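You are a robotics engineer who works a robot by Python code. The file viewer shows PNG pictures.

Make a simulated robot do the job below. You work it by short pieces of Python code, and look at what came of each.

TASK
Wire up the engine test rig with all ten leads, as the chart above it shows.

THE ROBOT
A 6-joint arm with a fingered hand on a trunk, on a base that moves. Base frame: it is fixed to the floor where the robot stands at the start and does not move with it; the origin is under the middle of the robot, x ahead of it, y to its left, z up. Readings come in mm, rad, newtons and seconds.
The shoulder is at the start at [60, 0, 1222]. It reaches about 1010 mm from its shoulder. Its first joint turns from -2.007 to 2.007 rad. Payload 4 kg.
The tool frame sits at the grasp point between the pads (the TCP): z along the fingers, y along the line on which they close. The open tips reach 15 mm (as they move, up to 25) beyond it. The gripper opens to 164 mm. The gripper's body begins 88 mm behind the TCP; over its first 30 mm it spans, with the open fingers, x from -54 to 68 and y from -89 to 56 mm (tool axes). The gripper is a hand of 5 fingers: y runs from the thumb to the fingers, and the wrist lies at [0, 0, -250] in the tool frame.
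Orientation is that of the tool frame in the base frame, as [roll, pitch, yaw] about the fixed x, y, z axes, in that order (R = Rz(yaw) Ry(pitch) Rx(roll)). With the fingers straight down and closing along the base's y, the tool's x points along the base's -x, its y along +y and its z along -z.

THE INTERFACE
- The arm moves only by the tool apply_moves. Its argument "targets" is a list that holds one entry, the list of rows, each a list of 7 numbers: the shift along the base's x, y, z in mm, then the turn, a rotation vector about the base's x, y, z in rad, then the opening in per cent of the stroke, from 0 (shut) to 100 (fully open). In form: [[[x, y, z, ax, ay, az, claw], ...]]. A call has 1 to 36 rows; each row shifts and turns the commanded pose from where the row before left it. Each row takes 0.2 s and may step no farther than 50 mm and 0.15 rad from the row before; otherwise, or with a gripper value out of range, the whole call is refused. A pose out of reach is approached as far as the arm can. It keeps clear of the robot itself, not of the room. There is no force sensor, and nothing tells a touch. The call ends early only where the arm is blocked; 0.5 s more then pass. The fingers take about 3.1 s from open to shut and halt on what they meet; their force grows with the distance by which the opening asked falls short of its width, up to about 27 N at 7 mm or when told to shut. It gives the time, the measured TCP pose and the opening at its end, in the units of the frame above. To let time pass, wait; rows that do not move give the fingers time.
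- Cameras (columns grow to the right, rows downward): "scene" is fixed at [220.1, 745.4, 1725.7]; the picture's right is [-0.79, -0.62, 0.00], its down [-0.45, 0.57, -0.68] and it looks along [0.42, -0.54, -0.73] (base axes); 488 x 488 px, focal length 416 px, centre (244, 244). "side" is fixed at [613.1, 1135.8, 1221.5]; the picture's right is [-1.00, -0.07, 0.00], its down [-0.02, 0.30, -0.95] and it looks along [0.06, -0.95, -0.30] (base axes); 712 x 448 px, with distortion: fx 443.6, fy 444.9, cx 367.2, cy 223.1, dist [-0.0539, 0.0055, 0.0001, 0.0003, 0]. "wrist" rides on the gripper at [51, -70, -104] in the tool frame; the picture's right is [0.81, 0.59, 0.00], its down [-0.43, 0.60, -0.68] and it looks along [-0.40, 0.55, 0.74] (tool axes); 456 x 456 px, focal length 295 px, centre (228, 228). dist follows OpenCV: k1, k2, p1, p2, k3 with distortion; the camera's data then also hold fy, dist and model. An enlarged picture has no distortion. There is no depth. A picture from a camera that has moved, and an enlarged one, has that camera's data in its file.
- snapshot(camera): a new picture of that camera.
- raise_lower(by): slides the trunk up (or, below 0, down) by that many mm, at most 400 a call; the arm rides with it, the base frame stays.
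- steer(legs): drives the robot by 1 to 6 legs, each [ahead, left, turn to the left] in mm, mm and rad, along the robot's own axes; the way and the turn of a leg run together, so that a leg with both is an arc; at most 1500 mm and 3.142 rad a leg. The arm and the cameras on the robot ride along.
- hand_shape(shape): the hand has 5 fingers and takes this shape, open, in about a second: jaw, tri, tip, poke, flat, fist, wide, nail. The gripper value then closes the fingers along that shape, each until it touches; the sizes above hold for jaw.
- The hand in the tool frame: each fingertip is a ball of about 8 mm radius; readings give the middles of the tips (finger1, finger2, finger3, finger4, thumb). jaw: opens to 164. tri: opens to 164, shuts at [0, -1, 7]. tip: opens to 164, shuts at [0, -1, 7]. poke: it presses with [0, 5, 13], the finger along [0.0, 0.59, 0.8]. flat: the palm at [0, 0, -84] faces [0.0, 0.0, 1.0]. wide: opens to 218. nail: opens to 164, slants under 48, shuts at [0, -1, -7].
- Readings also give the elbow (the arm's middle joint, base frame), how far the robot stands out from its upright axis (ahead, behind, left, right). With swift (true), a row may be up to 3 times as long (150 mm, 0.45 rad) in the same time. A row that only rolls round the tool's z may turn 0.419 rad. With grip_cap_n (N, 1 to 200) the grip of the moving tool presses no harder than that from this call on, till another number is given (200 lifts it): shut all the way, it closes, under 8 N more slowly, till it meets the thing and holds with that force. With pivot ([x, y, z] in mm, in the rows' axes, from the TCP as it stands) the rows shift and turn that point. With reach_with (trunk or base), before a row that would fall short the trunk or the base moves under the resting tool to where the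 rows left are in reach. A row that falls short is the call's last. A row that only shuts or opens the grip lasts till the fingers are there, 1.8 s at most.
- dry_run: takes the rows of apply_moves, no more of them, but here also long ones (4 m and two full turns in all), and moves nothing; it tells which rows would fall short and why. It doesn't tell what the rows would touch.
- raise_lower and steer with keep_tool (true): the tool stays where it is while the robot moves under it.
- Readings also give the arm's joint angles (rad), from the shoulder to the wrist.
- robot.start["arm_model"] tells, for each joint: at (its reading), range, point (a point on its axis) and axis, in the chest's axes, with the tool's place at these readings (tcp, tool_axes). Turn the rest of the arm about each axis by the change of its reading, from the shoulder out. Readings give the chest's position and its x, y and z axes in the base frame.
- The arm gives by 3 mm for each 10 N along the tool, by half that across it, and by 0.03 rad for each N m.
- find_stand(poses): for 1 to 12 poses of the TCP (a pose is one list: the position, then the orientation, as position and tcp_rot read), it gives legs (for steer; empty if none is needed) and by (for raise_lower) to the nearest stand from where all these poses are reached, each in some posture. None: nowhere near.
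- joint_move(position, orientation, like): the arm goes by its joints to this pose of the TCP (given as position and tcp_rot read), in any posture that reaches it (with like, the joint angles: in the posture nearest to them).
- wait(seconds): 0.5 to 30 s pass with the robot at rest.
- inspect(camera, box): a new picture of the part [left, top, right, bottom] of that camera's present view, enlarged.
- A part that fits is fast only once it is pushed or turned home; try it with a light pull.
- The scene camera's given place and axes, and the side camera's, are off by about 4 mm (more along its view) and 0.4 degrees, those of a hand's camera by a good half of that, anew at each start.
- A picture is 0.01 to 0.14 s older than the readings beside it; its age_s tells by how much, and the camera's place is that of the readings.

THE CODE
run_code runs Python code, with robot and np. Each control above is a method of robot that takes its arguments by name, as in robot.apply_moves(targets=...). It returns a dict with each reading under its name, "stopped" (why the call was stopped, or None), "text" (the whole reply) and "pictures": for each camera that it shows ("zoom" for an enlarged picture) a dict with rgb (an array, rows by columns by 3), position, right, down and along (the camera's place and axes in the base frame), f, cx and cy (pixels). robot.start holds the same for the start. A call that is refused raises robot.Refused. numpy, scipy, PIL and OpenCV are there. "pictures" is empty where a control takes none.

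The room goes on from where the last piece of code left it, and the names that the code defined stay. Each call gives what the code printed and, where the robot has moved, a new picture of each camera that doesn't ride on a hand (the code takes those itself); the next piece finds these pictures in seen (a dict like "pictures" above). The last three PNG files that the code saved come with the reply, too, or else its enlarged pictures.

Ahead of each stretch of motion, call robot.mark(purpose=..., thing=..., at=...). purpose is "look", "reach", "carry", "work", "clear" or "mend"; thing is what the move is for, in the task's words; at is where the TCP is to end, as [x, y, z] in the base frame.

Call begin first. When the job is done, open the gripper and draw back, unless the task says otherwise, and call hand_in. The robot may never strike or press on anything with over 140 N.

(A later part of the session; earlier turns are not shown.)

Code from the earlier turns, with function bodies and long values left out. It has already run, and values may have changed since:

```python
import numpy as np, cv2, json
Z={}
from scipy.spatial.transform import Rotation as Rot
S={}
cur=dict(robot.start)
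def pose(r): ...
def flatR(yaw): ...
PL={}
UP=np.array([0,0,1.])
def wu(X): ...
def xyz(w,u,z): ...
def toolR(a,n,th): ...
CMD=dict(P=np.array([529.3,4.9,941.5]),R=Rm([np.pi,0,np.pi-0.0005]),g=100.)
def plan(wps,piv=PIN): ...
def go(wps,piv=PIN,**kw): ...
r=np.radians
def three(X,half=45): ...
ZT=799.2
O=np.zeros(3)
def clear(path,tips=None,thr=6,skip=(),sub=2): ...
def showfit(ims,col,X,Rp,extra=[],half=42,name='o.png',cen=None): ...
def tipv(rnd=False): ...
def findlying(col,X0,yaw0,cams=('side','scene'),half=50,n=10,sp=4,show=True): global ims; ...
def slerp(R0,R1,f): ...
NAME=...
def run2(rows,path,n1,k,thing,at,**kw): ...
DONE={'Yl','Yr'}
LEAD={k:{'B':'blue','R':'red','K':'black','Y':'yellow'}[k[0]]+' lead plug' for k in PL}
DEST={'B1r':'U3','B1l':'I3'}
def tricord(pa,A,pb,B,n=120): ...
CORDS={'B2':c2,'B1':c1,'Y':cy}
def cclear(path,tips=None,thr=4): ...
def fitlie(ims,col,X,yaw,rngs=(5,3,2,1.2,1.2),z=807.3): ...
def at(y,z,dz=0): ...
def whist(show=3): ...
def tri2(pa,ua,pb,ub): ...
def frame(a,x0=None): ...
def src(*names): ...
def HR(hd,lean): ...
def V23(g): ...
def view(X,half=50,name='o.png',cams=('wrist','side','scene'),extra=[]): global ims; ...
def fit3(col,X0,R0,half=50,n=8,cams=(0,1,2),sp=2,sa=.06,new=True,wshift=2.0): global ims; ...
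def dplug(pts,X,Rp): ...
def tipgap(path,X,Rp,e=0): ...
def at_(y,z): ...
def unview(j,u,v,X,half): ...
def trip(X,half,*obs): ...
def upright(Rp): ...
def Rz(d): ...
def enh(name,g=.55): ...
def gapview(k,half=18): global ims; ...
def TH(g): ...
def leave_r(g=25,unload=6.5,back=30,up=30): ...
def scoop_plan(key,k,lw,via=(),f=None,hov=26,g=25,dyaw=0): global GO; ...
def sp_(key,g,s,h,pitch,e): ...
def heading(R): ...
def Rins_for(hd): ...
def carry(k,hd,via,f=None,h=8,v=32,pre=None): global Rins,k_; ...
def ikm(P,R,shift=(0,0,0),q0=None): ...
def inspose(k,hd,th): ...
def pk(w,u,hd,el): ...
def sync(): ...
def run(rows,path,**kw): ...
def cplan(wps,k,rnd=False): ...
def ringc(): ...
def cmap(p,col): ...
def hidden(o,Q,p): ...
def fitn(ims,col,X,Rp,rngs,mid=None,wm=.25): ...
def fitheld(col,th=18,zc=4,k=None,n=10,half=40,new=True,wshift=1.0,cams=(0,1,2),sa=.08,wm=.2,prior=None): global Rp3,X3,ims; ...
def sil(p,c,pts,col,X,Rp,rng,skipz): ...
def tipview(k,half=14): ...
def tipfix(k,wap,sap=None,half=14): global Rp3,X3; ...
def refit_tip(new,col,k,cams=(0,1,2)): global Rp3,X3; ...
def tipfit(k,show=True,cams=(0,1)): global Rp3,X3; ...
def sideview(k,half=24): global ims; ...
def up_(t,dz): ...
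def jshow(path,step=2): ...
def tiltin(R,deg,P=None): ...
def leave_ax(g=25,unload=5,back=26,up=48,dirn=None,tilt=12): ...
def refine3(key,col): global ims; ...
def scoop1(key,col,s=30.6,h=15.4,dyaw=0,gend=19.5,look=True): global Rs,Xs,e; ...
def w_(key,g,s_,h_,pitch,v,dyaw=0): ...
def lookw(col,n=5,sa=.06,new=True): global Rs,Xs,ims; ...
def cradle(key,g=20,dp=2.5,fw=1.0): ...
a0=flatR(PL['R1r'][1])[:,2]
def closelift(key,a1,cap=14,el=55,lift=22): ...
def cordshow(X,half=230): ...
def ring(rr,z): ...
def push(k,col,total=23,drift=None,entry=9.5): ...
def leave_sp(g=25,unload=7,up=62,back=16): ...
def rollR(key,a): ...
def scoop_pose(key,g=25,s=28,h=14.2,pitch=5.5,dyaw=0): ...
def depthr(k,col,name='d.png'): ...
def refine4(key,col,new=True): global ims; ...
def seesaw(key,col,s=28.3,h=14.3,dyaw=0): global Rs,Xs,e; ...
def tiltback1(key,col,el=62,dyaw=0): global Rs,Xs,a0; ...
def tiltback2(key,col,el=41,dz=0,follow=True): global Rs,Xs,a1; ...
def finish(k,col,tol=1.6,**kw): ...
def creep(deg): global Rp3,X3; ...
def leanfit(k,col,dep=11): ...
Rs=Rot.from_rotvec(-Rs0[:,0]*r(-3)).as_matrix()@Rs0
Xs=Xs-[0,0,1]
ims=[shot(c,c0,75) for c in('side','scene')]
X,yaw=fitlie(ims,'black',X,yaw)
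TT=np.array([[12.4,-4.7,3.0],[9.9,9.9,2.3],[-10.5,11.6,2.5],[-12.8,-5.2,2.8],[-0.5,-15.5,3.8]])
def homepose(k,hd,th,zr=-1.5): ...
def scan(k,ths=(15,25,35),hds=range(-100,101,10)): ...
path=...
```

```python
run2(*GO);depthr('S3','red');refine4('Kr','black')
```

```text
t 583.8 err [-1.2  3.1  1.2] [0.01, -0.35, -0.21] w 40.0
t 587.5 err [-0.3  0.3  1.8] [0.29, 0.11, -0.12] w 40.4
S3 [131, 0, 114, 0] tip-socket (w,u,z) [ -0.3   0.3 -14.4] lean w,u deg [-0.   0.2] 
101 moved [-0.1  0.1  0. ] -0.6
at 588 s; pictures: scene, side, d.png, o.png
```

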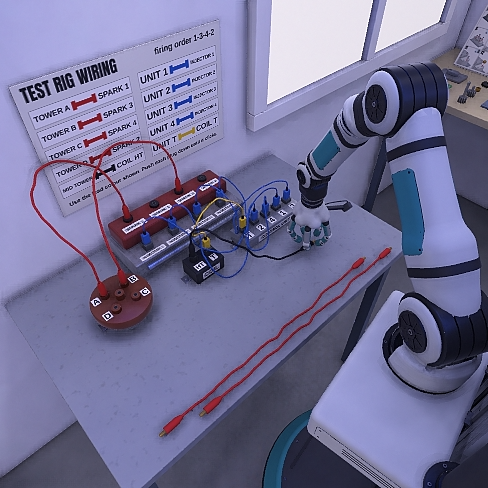

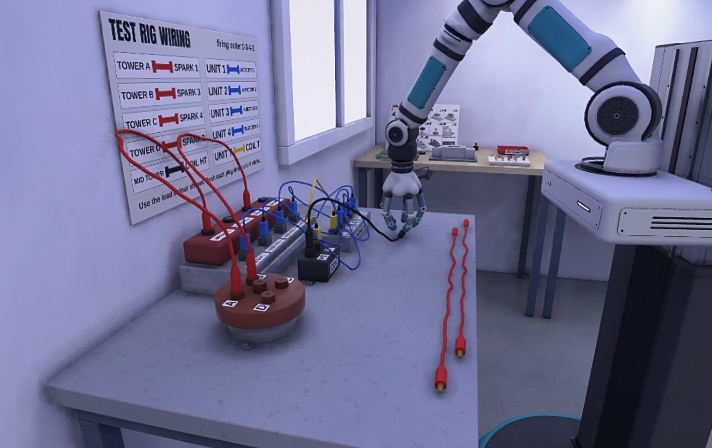

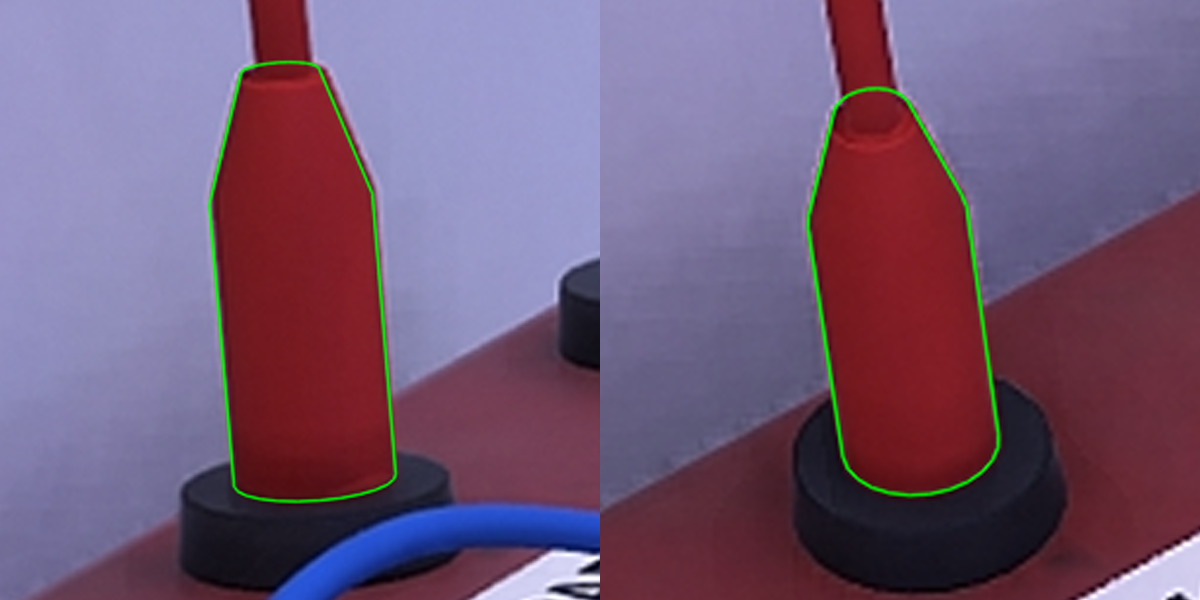

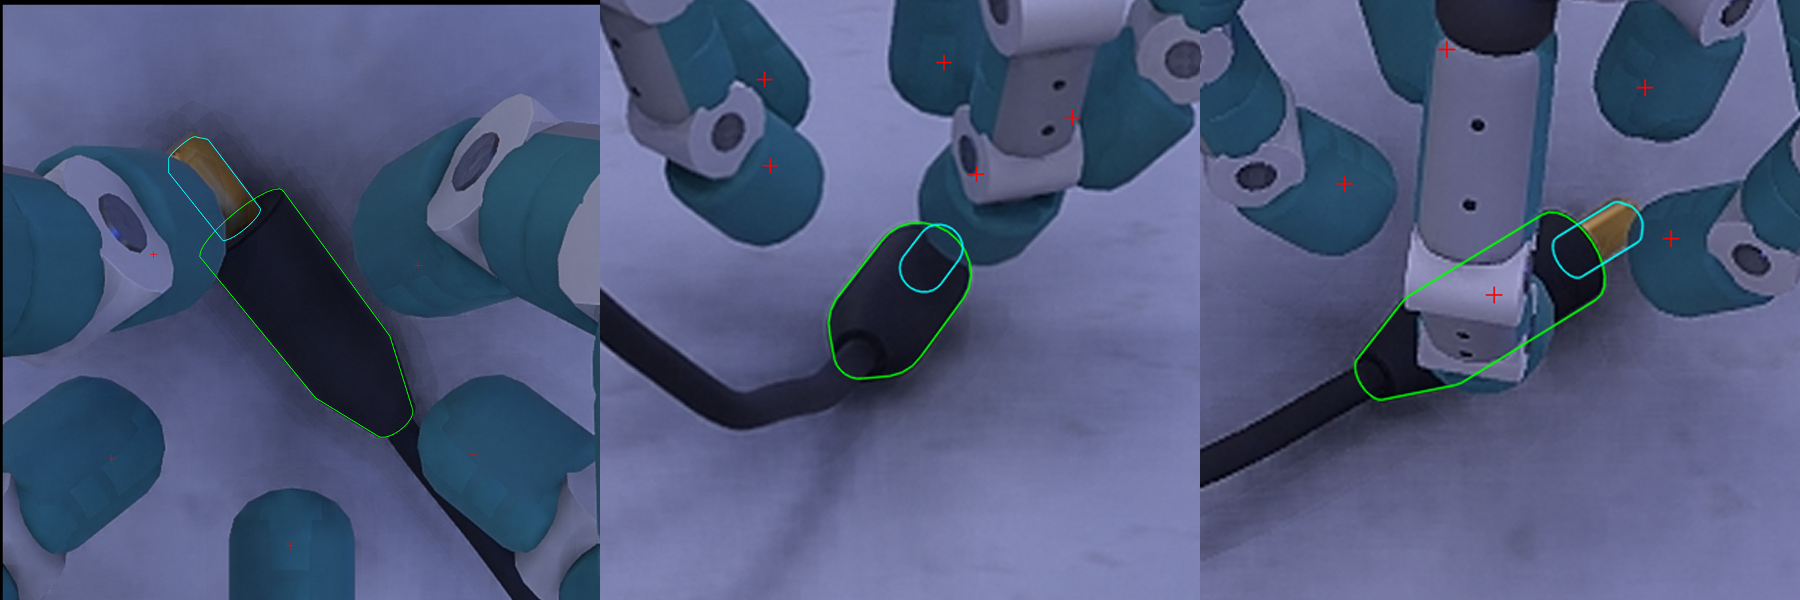

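```python
seesaw('Kr','black')
```

```text
t 589.0 err [-0.8  0.3  4. ] [-0.09, 0.02, 0.07] w 41.0
[24, 0, 30, 2] hand offset [-0.6  0.7  0. ] tilt 16.5 h 11.8 theta 67.9 skew -1.7 tips in plug [[26.9, -5.3, 3.0], [16.6, 4.8, -25.2], [-17.5, 6.5, -24.2], [-25.6, -7.0, 4.4], [1.0, -14.1, 22.0]] tips h [15.8, 14.3, 12.6, 17.6, 19.1]
at 589 s; pictures: scene, side, o.png
```

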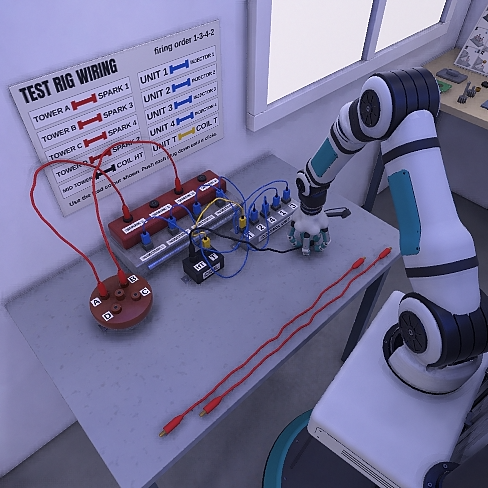

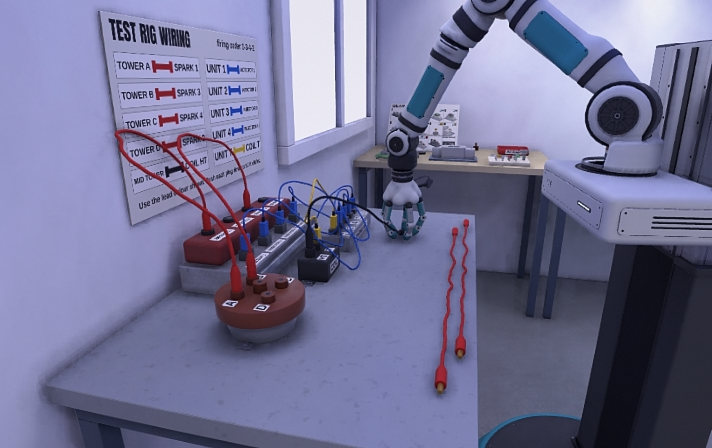

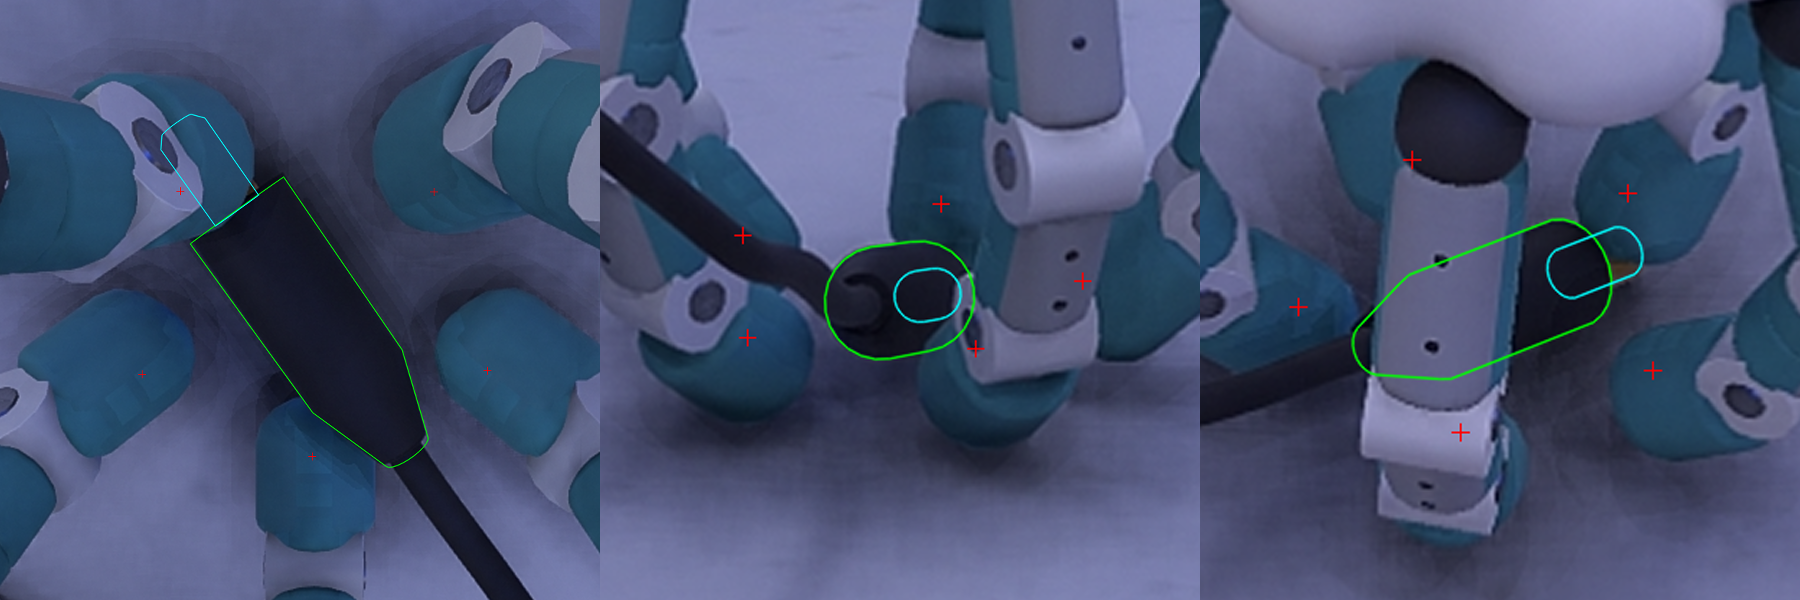

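```python
go(cradle('Kr',fw=2.8),O,grip_cap_n=8);lookw('black',n=8,sa=.1)
```

```text
t 590.9 err [-1.6  1.3  2.9] [0.28, -0.31, -0.16] w 32.0
[20, 0, 15, 0] hand offset [ 0.2 -2.8  0. ] tilt 23.1 h 18.0 theta 59.2 skew -4.1 tips in plug [[15.6, -2.6, 5.5], [8.1, 8.5, -10.0], [-13.4, 8.9, -8.4], [-15.3, -2.6, 8.7], [0.3, -8.5, 22.2]] tips h [17.7, 13.8, 13.5, 17.4, 17.1]
at 591 s; pictures: scene, side, o.png
```

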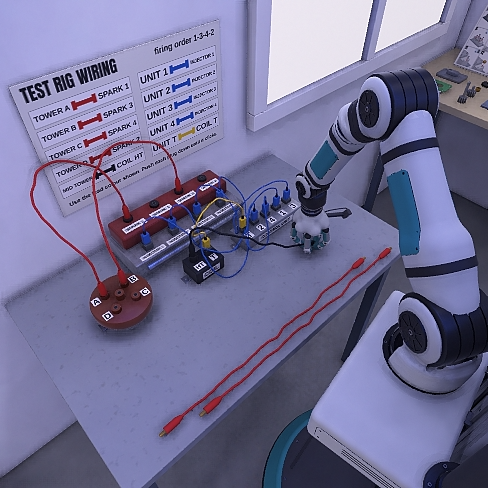

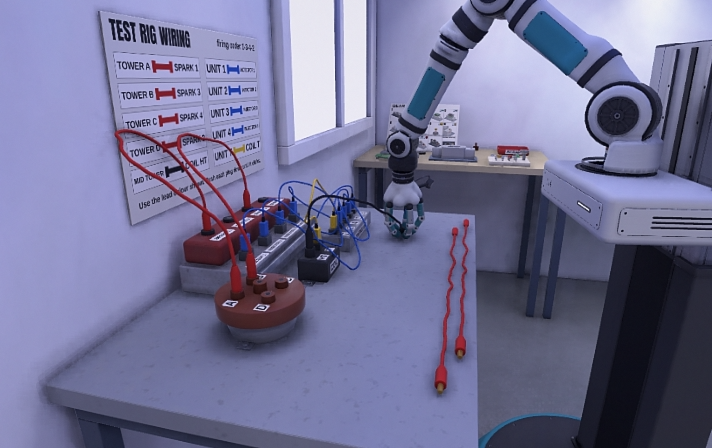

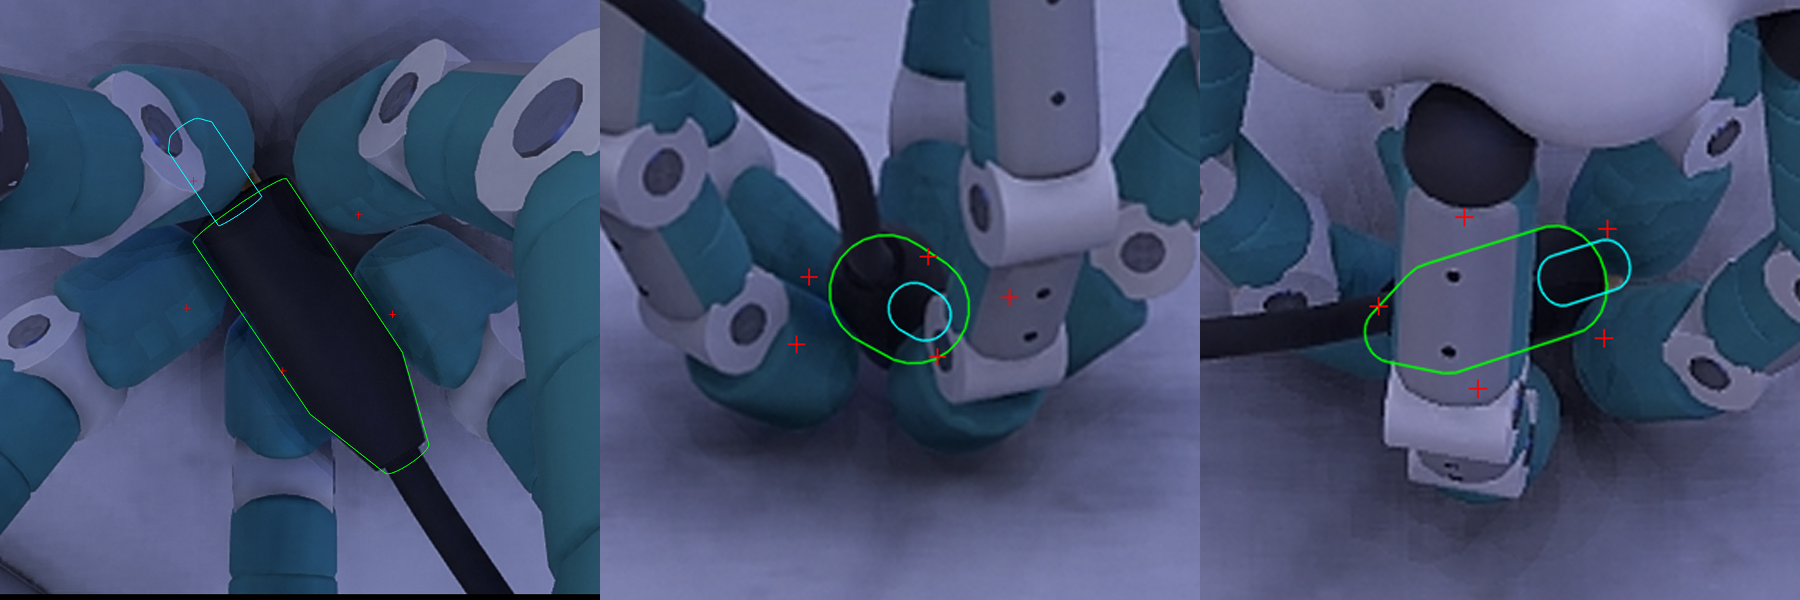

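```python
tiltback1('Kr','black',dyaw=1)
```

```text
t 592.4 err [-0.8  1.2  1. ] [0.11, 0.21, 0.15] w 33.0
[[22.3, -8.0, 6.4], [14.3, 19.7, 5.8], [-14.7, 19.1, 6.7], [-23.0, -6.5, 6.4], [-0.5, -23.8, 5.3]]
[13, 0, 9, 4] hand offset [2.6 1.6 0. ] tilt 21.4 h 10.4 theta 40.6 skew -5.0 tips in plug [[24.5, -14.7, -2.7], [14.9, 6.0, -20.4], [-13.9, 6.1, -16.8], [-20.7, -13.6, 0.2], [2.6, -27.4, 8.7]] tips h [24.4, 11.9, 11.3, 23.5, 32.7]
at 592 s; pictures: scene, side, o.png
```

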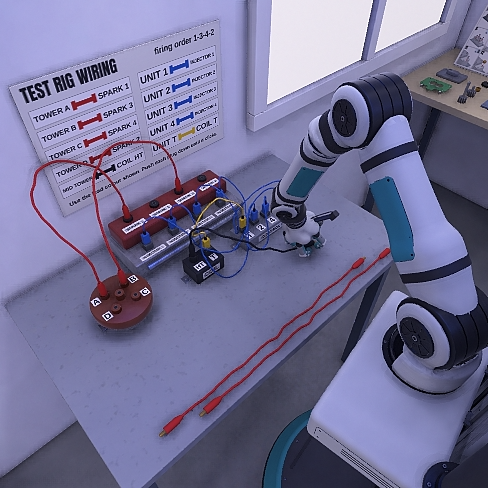

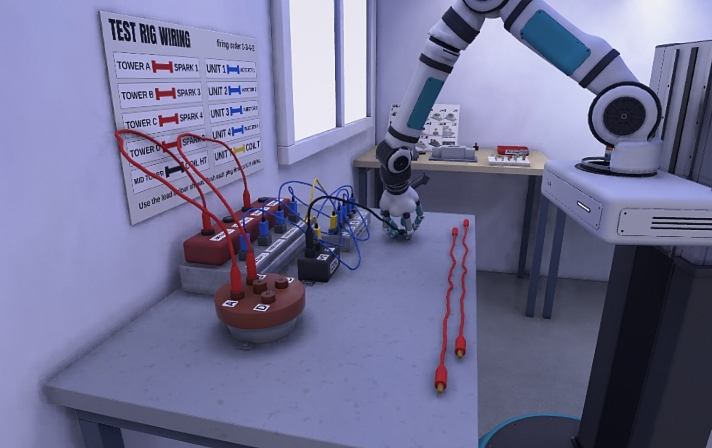

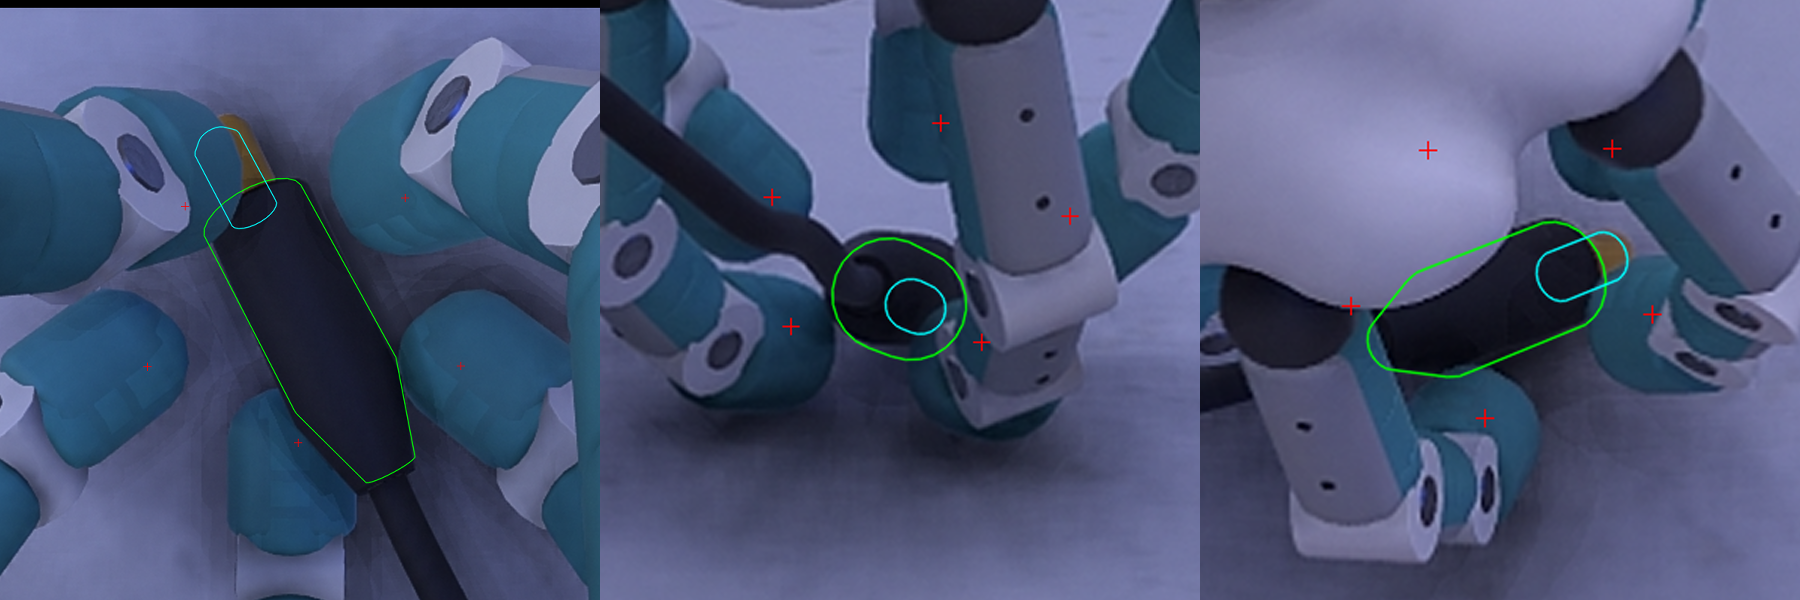

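```python
def look3(col,tilts=(4,8,12,16,20),n=3,new=False,dx=0):
    global Xs,Rs,ims
    if new: ims=three(Xs,50)
    P,R=pose(cur);rs=np.random.RandomState(0);res=[];ims[0].pop('shift',None);yw=np.arctan2(Rs[1,2],Rs[0,2]);R0=flatR(yw)
    for tl in tilts:
        for i in range(n):
            X=Xs+rs.randn(3)*1.5*(i>0)+[0,0,dx];R1=Rot.from_rotvec(-R0[:,0]*r(tl)+UP*rs.randn()*.04).as_matrix()@R0
            X,R1,sc=fitn(ims,col,X,R1,(4,3,2,1.2,1));res.append((sum(sc),X,R1,sc))
    res.sort(key=lambda t:-t[0])
    for t in res[:4]: print(t[3],'tilt %.1f h %.1f'%(-np.degrees(np.arcsin(t[2][2,2])),t[1][2]-ZT),end=' | ')
    Xs,Rs=res[0][1:3];y=np.cross(Rs[:,2],R[:,0]);y/=np.linalg.norm(y);Rs=np.stack([np.cross(y,Rs[:,2]),y,Rs[:,2]],1);a=R.T@Rs[:,2]
    print('\ntheta %.1f skew %.1f'%(np.degrees(np.arctan2(-a[1],a[2])),np.degrees(np.arcsin(a[0]))),'tips in plug',[(Rs.T@(P+R@t-Xs)).round(1).tolist() for t in np.array(cur['fingertips'])])
    showfit(ims,col,Xs,Rs,[(P+R@t,(255,0,0)) for t in np.array(cur['fingertips'])],half=45);enh('o.png',.6)
look3('black',dx=2)
```

```text
[97, 10, 16, 0, 0, 0] tilt 22.5 h 13.1 | [94, 19, 5, 0, 4, 0] tilt 14.4 h 14.5 | [96, 10, 16, 0, 0, 0] tilt 22.5 h 13.1 | [94, 19, 4, 0, 4, 0] tilt 14.5 h 14.5 | 
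theta 39.6 skew -2.1 tips in plug [[23.7, -12.9, 1.0], [15.1, 8.1, -16.8], [-13.8, 8.2, -14.7], [-21.6, -11.8, 1.7], [1.3, -25.8, 11.1]]
at 592 s; pictures: o.png
```

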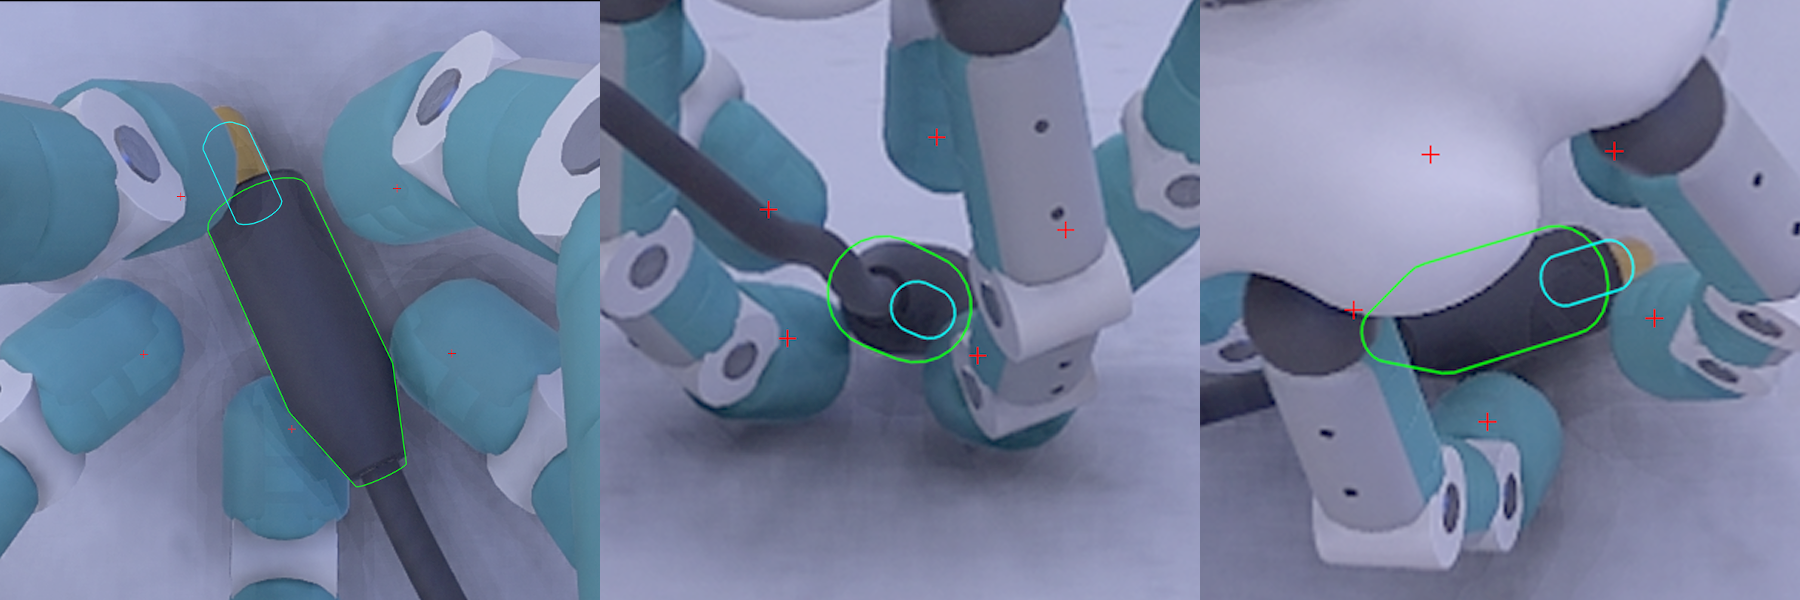

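```python
Xs=Xs+Rs[:,2]*1.5;look3('black',tilts=(8,11,14),n=4,dx=0)
```

```text
[95, 18, 6, 0, 5, 0] tilt 16.8 h 14.2 | [95, 9, 16, 0, 0, 0] tilt 22.5 h 13.1 | [95, 9, 16, 0, 0, 0] tilt 22.6 h 13.1 | [95, 9, 15, 0, 0, 0] tilt 22.6 h 13.1 | 
theta 45.3 skew 0.1 tips in plug [[23.2, -11.3, 2.8], [15.2, 7.7, -17.3], [-13.8, 7.9, -16.3], [-22.1, -10.3, 1.7], [0.3, -23.2, 13.2]]
at 592 s; pictures: o.png
```

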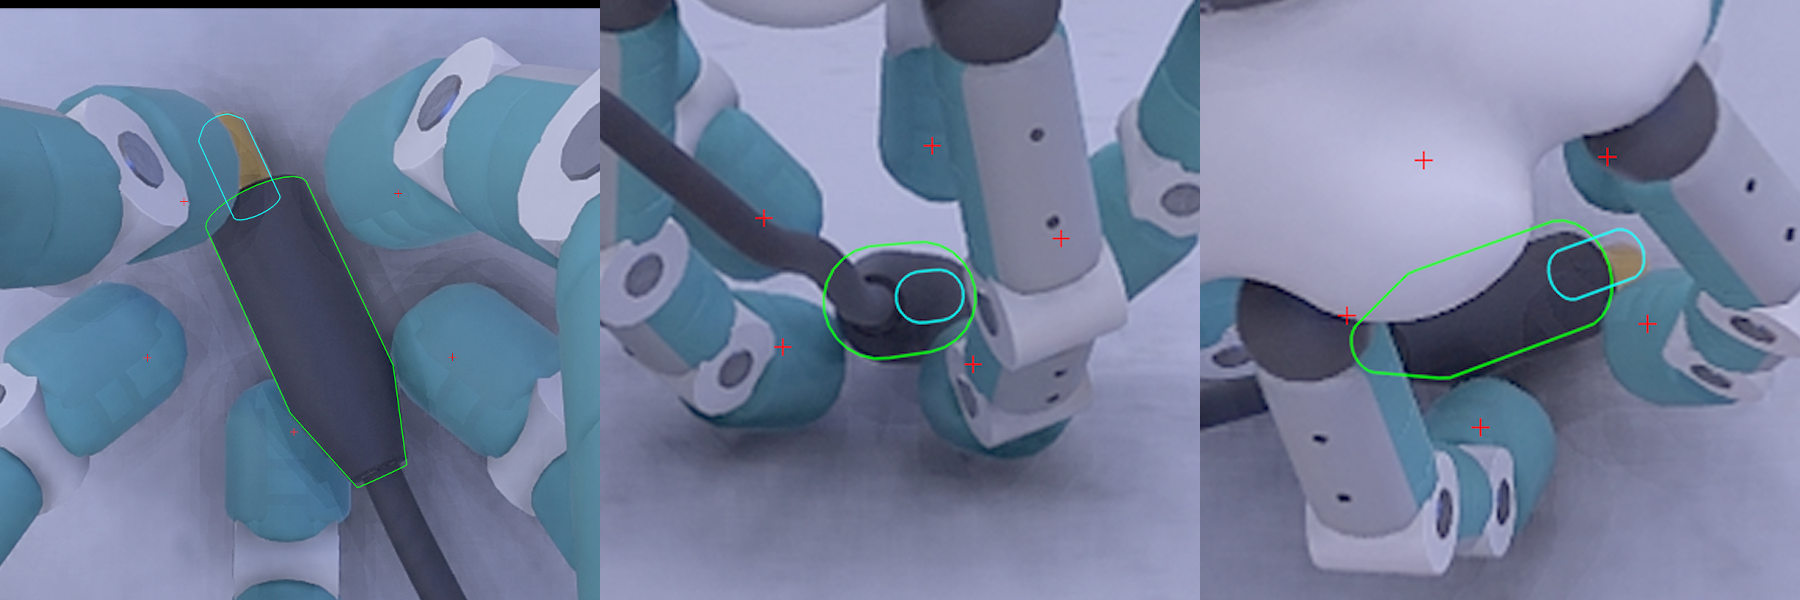

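```python
a1=a0.copy();P0=CMD['P'].copy()
go([(P0+a1*.5,None,15,5),(P0+[0,0,2],None,10,5),(P0+[0,0,4],None,5,5),(None,None,5,5)],O,grip_cap_n=14);print(cur['fingertips'])
key='Kr';robot.mark(purpose='carry',thing=LEAD[key]+' to '+NAME[DEST[key]],at=(S[DEST[key]]+[0,0,40]).round(0).tolist())
go([(CMD['P']+[0,0,36]-a1*8,toolR(a1,-UP,r(68)),None,13)],O);print(cur['fingertips']);DONE.add(key)
fitheld('black',28,5,wshift=0,n=16,sa=.15);enh('o.png',.65)
```

```text
t 593.9 err [-1.3  1.6  0.4] [0.17, 0.2, 0.15] w 29.3
[[13.8, -5.1, 3.0], [10.4, 12.2, 2.2], [-9.3, 11.1, 2.1], [-12.3, -3.2, 2.7], [-0.3, -16.0, 2.8]]
t 595.0 err [-0.2  2.3  0.5] [0.05, 0.11, 0.33] w 29.3
[[13.8, -5.1, 3.0], [10.4, 12.2, 2.2], [-9.3, 11.1, 2.1], [-12.3, -3.2, 2.7], [-0.3, -16.0, 2.8]]
[62, 22, 9, 0, 4, 0] [591.3  27.1 838.5] [ -2.8 -44. ] | [62, 22, 9, 0, 3, 0] [591.3  27.1 838.5] [ -2.8 -44. ] | [65, 22, 7, 0, 2, 0] [591.1  27.1 839.3] [ -2.5 -43.8] | 
theta 28.4 skew -0.2 tips in plug [[12.7, -3.6, -5.1], [9.3, 11.2, -14.0], [-10.4, 10.2, -13.5], [-13.4, -2.1, -6.2], [-1.4, -13.3, -0.1]]
at 595 s; pictures: scene, side, o.png
```

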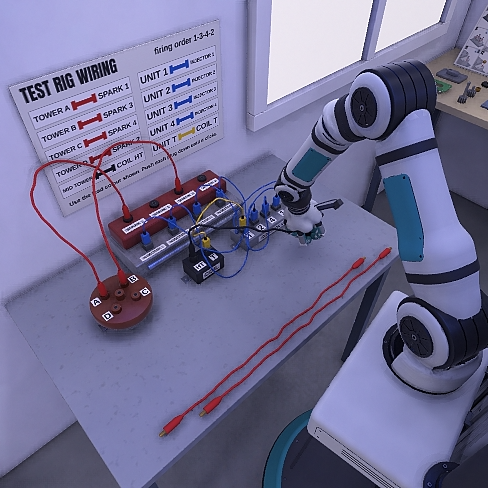

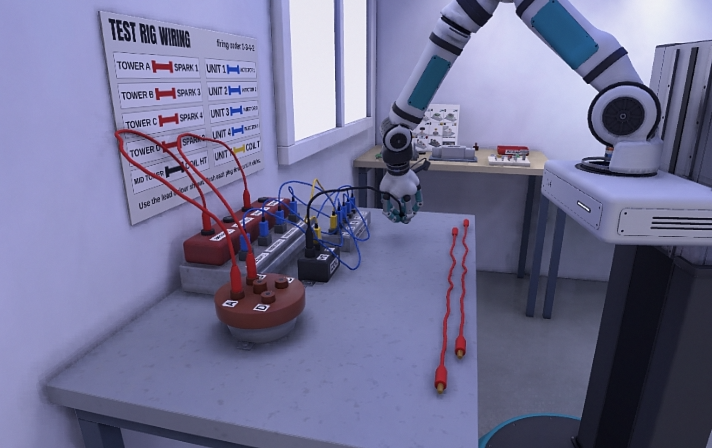

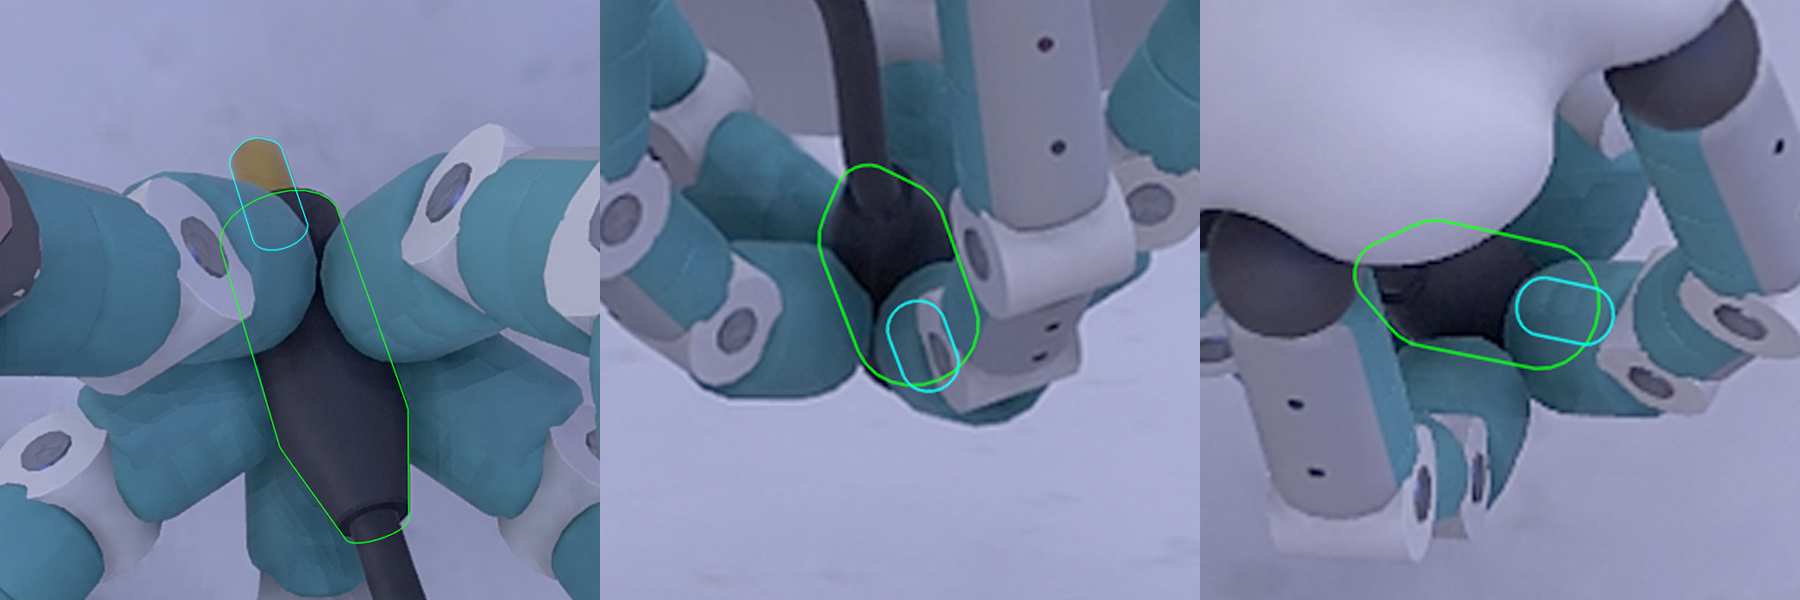

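```python
cordshow(xyz(870,450,1010),215)
```

```text
at 595 s; pictures: cside.png, cscene.png
```

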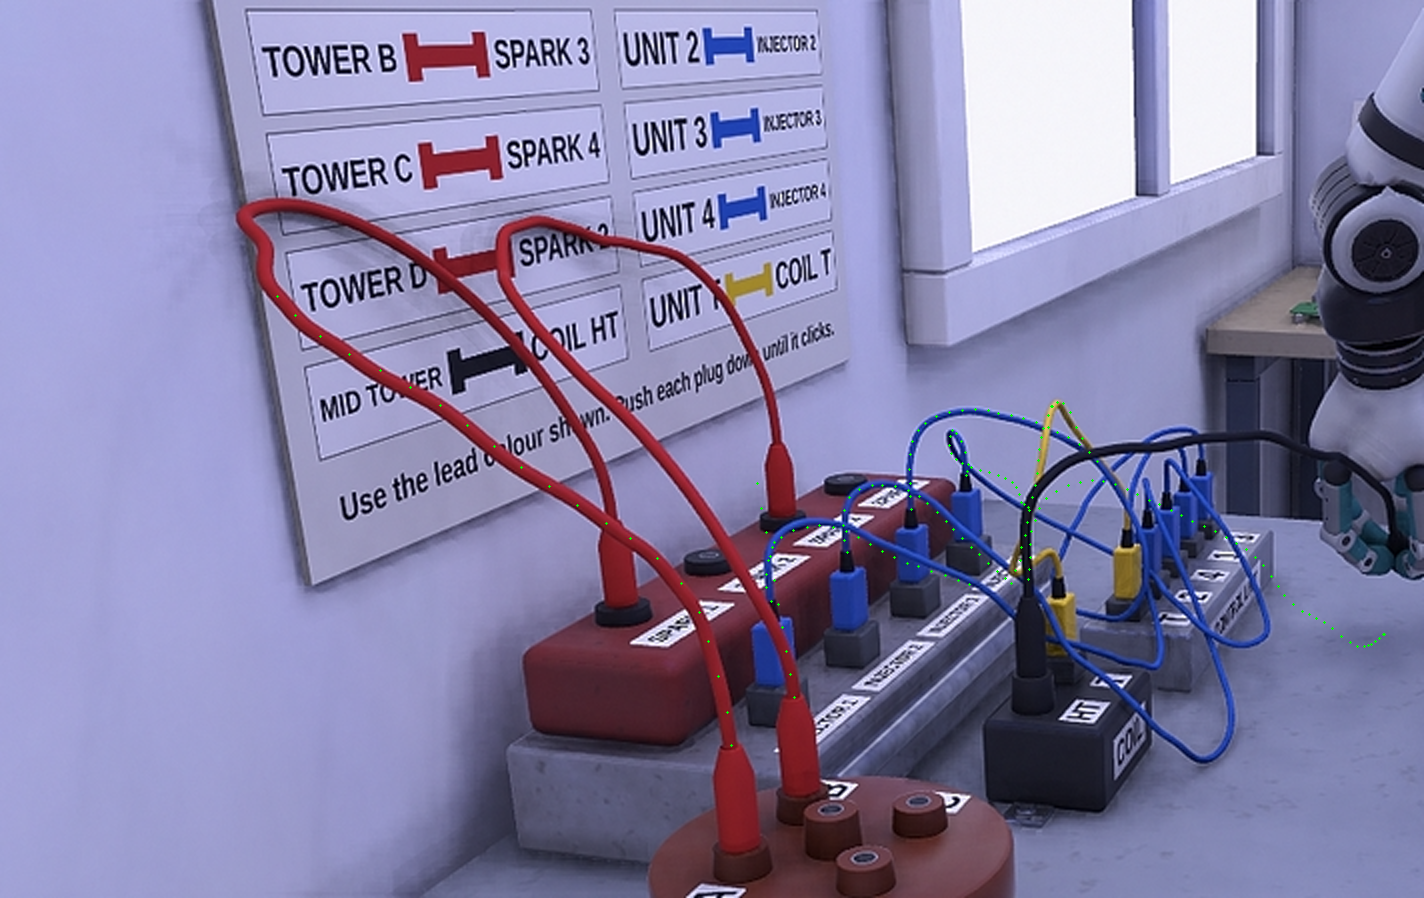

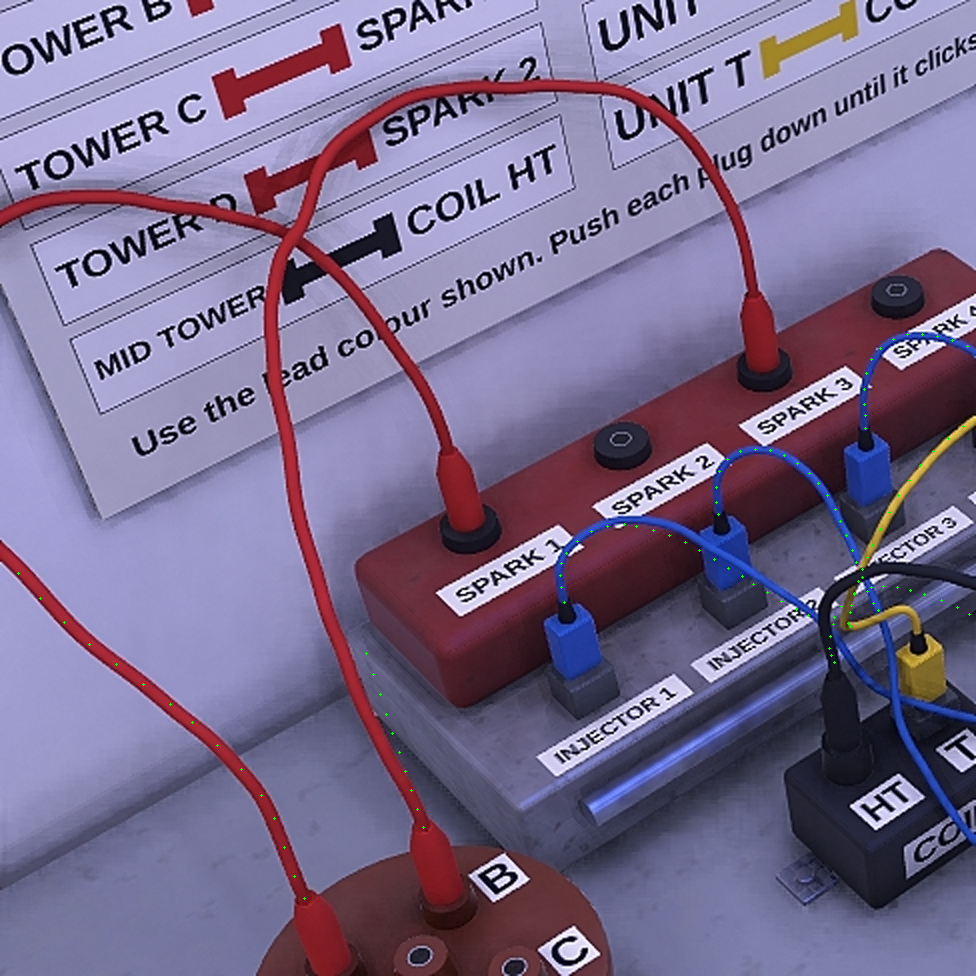

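```python
CORDS['R2']=tricord(Z['cside'],[(795,695),(786,650),(760,595),(715,525),(660,452),(600,392),(545,335),(507,285),(502,245),(520,225),(545,222),(600,240),(670,252),(715,285),(750,340),(772,400),(778,440)],Z['cscene'],[(425,820),(405,775),(365,710),(325,610),(295,500),(277,390),(272,310),(300,225),(330,155),(400,103),(480,87),(560,87),(630,93),(690,135),(730,200),(750,260),(753,292)])
print(np.array([wu(x) for x in CORDS['R2'][::10]]).round(0).tolist())
del CORDS['K']
k='M';R0=CMD['R'].copy();Rins=Rins_for(35)
wps=[(xyz(565,110,915),slerp(R0,Rins,.25),None,34),(xyz(540,260,965),slerp(R0,Rins,.55),None,42),(xyz(570,420,985),slerp(R0,Rins,.85),None,42),(xyz(660,520,970),Rins,None,38),(xyz(735,557,935),Rins,None,26),(S[k]+[0,0,13],Rins,None,13)]
rows,path=cplan(wps,k,True);jshow(path)
n4=len(plan(wps[:4],tipv(True))[0]);print(n4)
```

```text
[[795.0, 548.0, 927.0], [800.0, 549.0, 962.0], [817.0, 551.0, 994.0], [840.0, 544.0, 1021.0], [871.0, 532.0, 1044.0], [907.0, 515.0, 1064.0], [946.0, 492.0, 1085.0], [985.0, 451.0, 1096.0], [1011.0, 405.0, 1108.0], [1010.0, 354.0, 1105.0], [998.0, 307.0, 1091.0], [979.0, 266.0, 1066.0], [963.0, 251.0, 1023.0], [955.0, 247.0, 976.0]]
24 rows; path {} {} | home {'sM/f5.7': (4.7, 0), 'pB/f3.5': (3.9, 0), 'pB/f4.5': (4.9, 0)}
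max step 7.0 at 0 J5 [33.0, 34.0, 36.0, 36.0, 35.0, 30.0, 24.0, 20.0, 18.0, 19.0, 19.0, 19.0] J4 [-36.0, -23.0, -11.0, -0.0, 9.0, 17.0, 21.0, 24.0, 25.0, 23.0, 22.0, 22.0] J6 end -32.0 J3 max 134.0
16
at 595 s; pictures: scene, side
```

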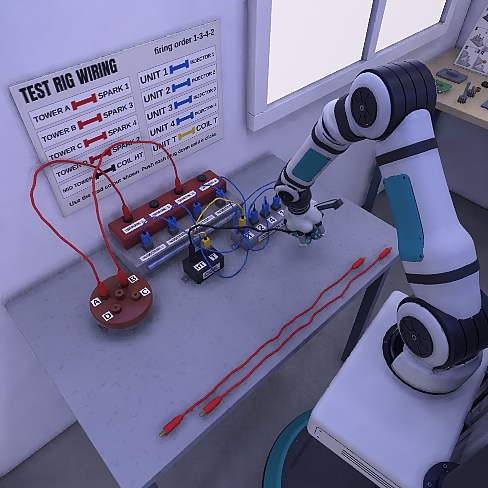

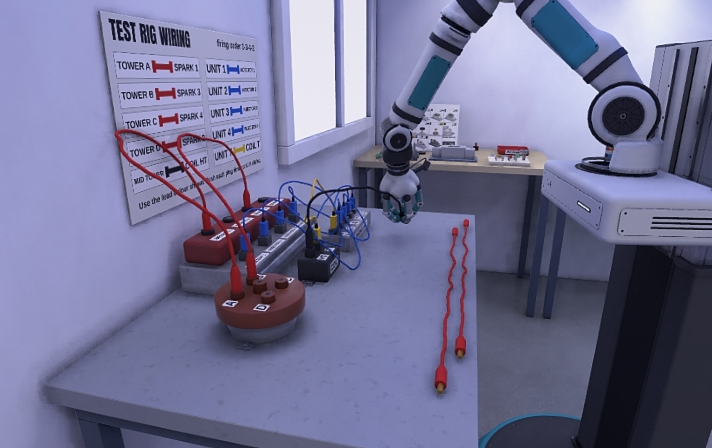

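```python
run(rows[:n4],path[:n4]);print(cur['fingertips']);fitheld('black',prior=True,wshift=0,n=8);enh('o.png',.65)
```

```text
t 599.3 err [-2.3  2.9  0.5] [0.25, -0.15, -0.0] w 26.2
[[13.8, -5.1, 3.0], [11.2, 10.9, 2.0], [-9.0, 10.2, 3.0], [-12.3, -3.6, 3.5], [0.6, -15.6, 4.0]]
[36, 7, 65, 33, 5, 0] [661.1 522.9 967.4] [5.5 4. ] | [36, 6, 65, 33, 6, 0] [661.1 522.9 967.4] [5.5 4. ] | [35, 7, 65, 32, 5, 0] [661.1 522.9 967.4] [5.5 4. ] | 
theta 21.8 skew -0.5 tips in plug [[14.0, -3.6, -7.0], [11.4, 10.9, -13.8], [-8.8, 10.6, -12.4], [-12.1, -2.0, -6.8], [0.8, -13.0, -2.0]]
at 599 s; pictures: scene, side, o.png
```

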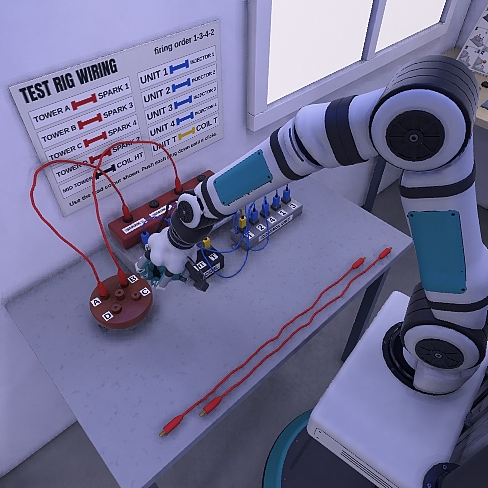

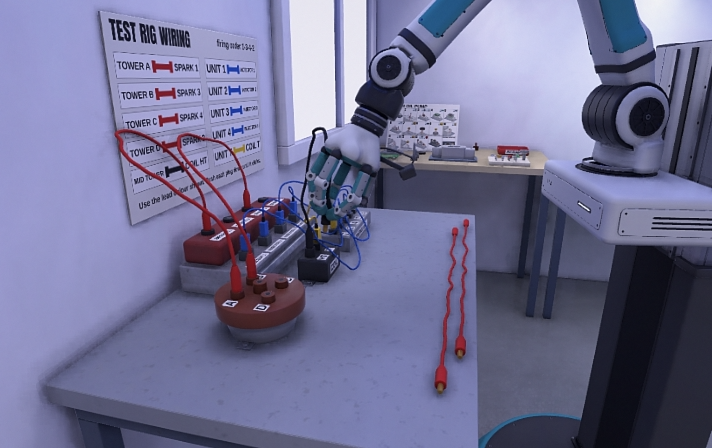

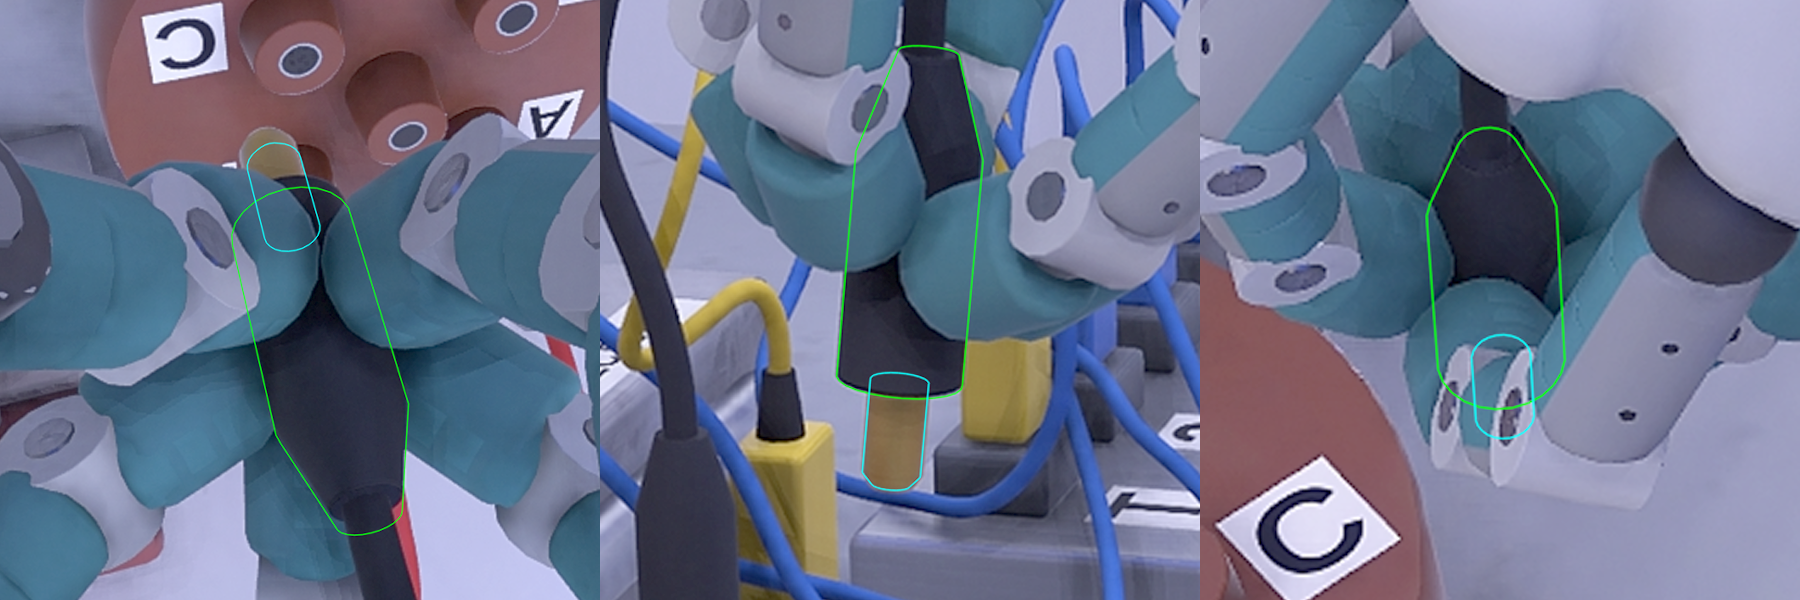

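```python
Rins=Rins_for(35)
rows,path=cplan([(xyz(738,559,930),Rins,None,28),(S[k]+[0,0,12],Rins,None,13)],k,True)
run(rows,path);print(cur['fingertips']);fitheld('black',k=k,prior=True,wm=.02,n=6);tipfit(k);enh('o.png',.65)
```

```text
8 rows; path {} {'R2/f3': (3.1, 7)} | home {'pA/f2.5': (5.7, 0), 'pB/f3.5': (4.9, 0), 'pB/f4.5': (1.8, 0)}
t 601.4 err [0.6 1.2 1.6] [0.13, -0.2, -0.13] w 24.6
[[13.6, -4.0, 4.3], [9.5, 11.2, 3.3], [-9.0, 10.2, 3.0], [-12.3, -3.6, 3.5], [0.2, -15.5, 4.1]]
wrist [ 1.3 -1.2] 0.22; side [ 0.1 -0.1] 0.21; scene [-0.1  0.1] 0.19; 
[42, 17, 52, 22, 2, 3] [ 3.4 -2.5 11.8] [-0.2 -0.5] | [42, 17, 52, 21, 2, 4] [ 3.4 -2.5 11.9] [-0.1 -0.5] | [42, 17, 52, 21, 0, 4] [ 3.4 -2.5 11.8] [-0.1 -0.5] | 
theta 22.2 skew -0.7 tips in plug [[14.7, -2.0, -7.4], [10.6, 11.7, -14.0], [-7.9, 10.7, -13.7], [-11.2, -1.9, -8.0], [1.4, -12.7, -3.1]]
tip-socket (w,u,z) [ 3.4 -2.5 11.8] lean w,u deg [-0.2 -0.5] 
pin [19, 40] moved [ 0.3 -0.  -0.6] tip-socket (w,u,z) [ 3.7 -2.5 11.3] lean w,u deg [ 0.1 -0.5]
at 601 s; pictures: scene, side, t.png, o.png
```

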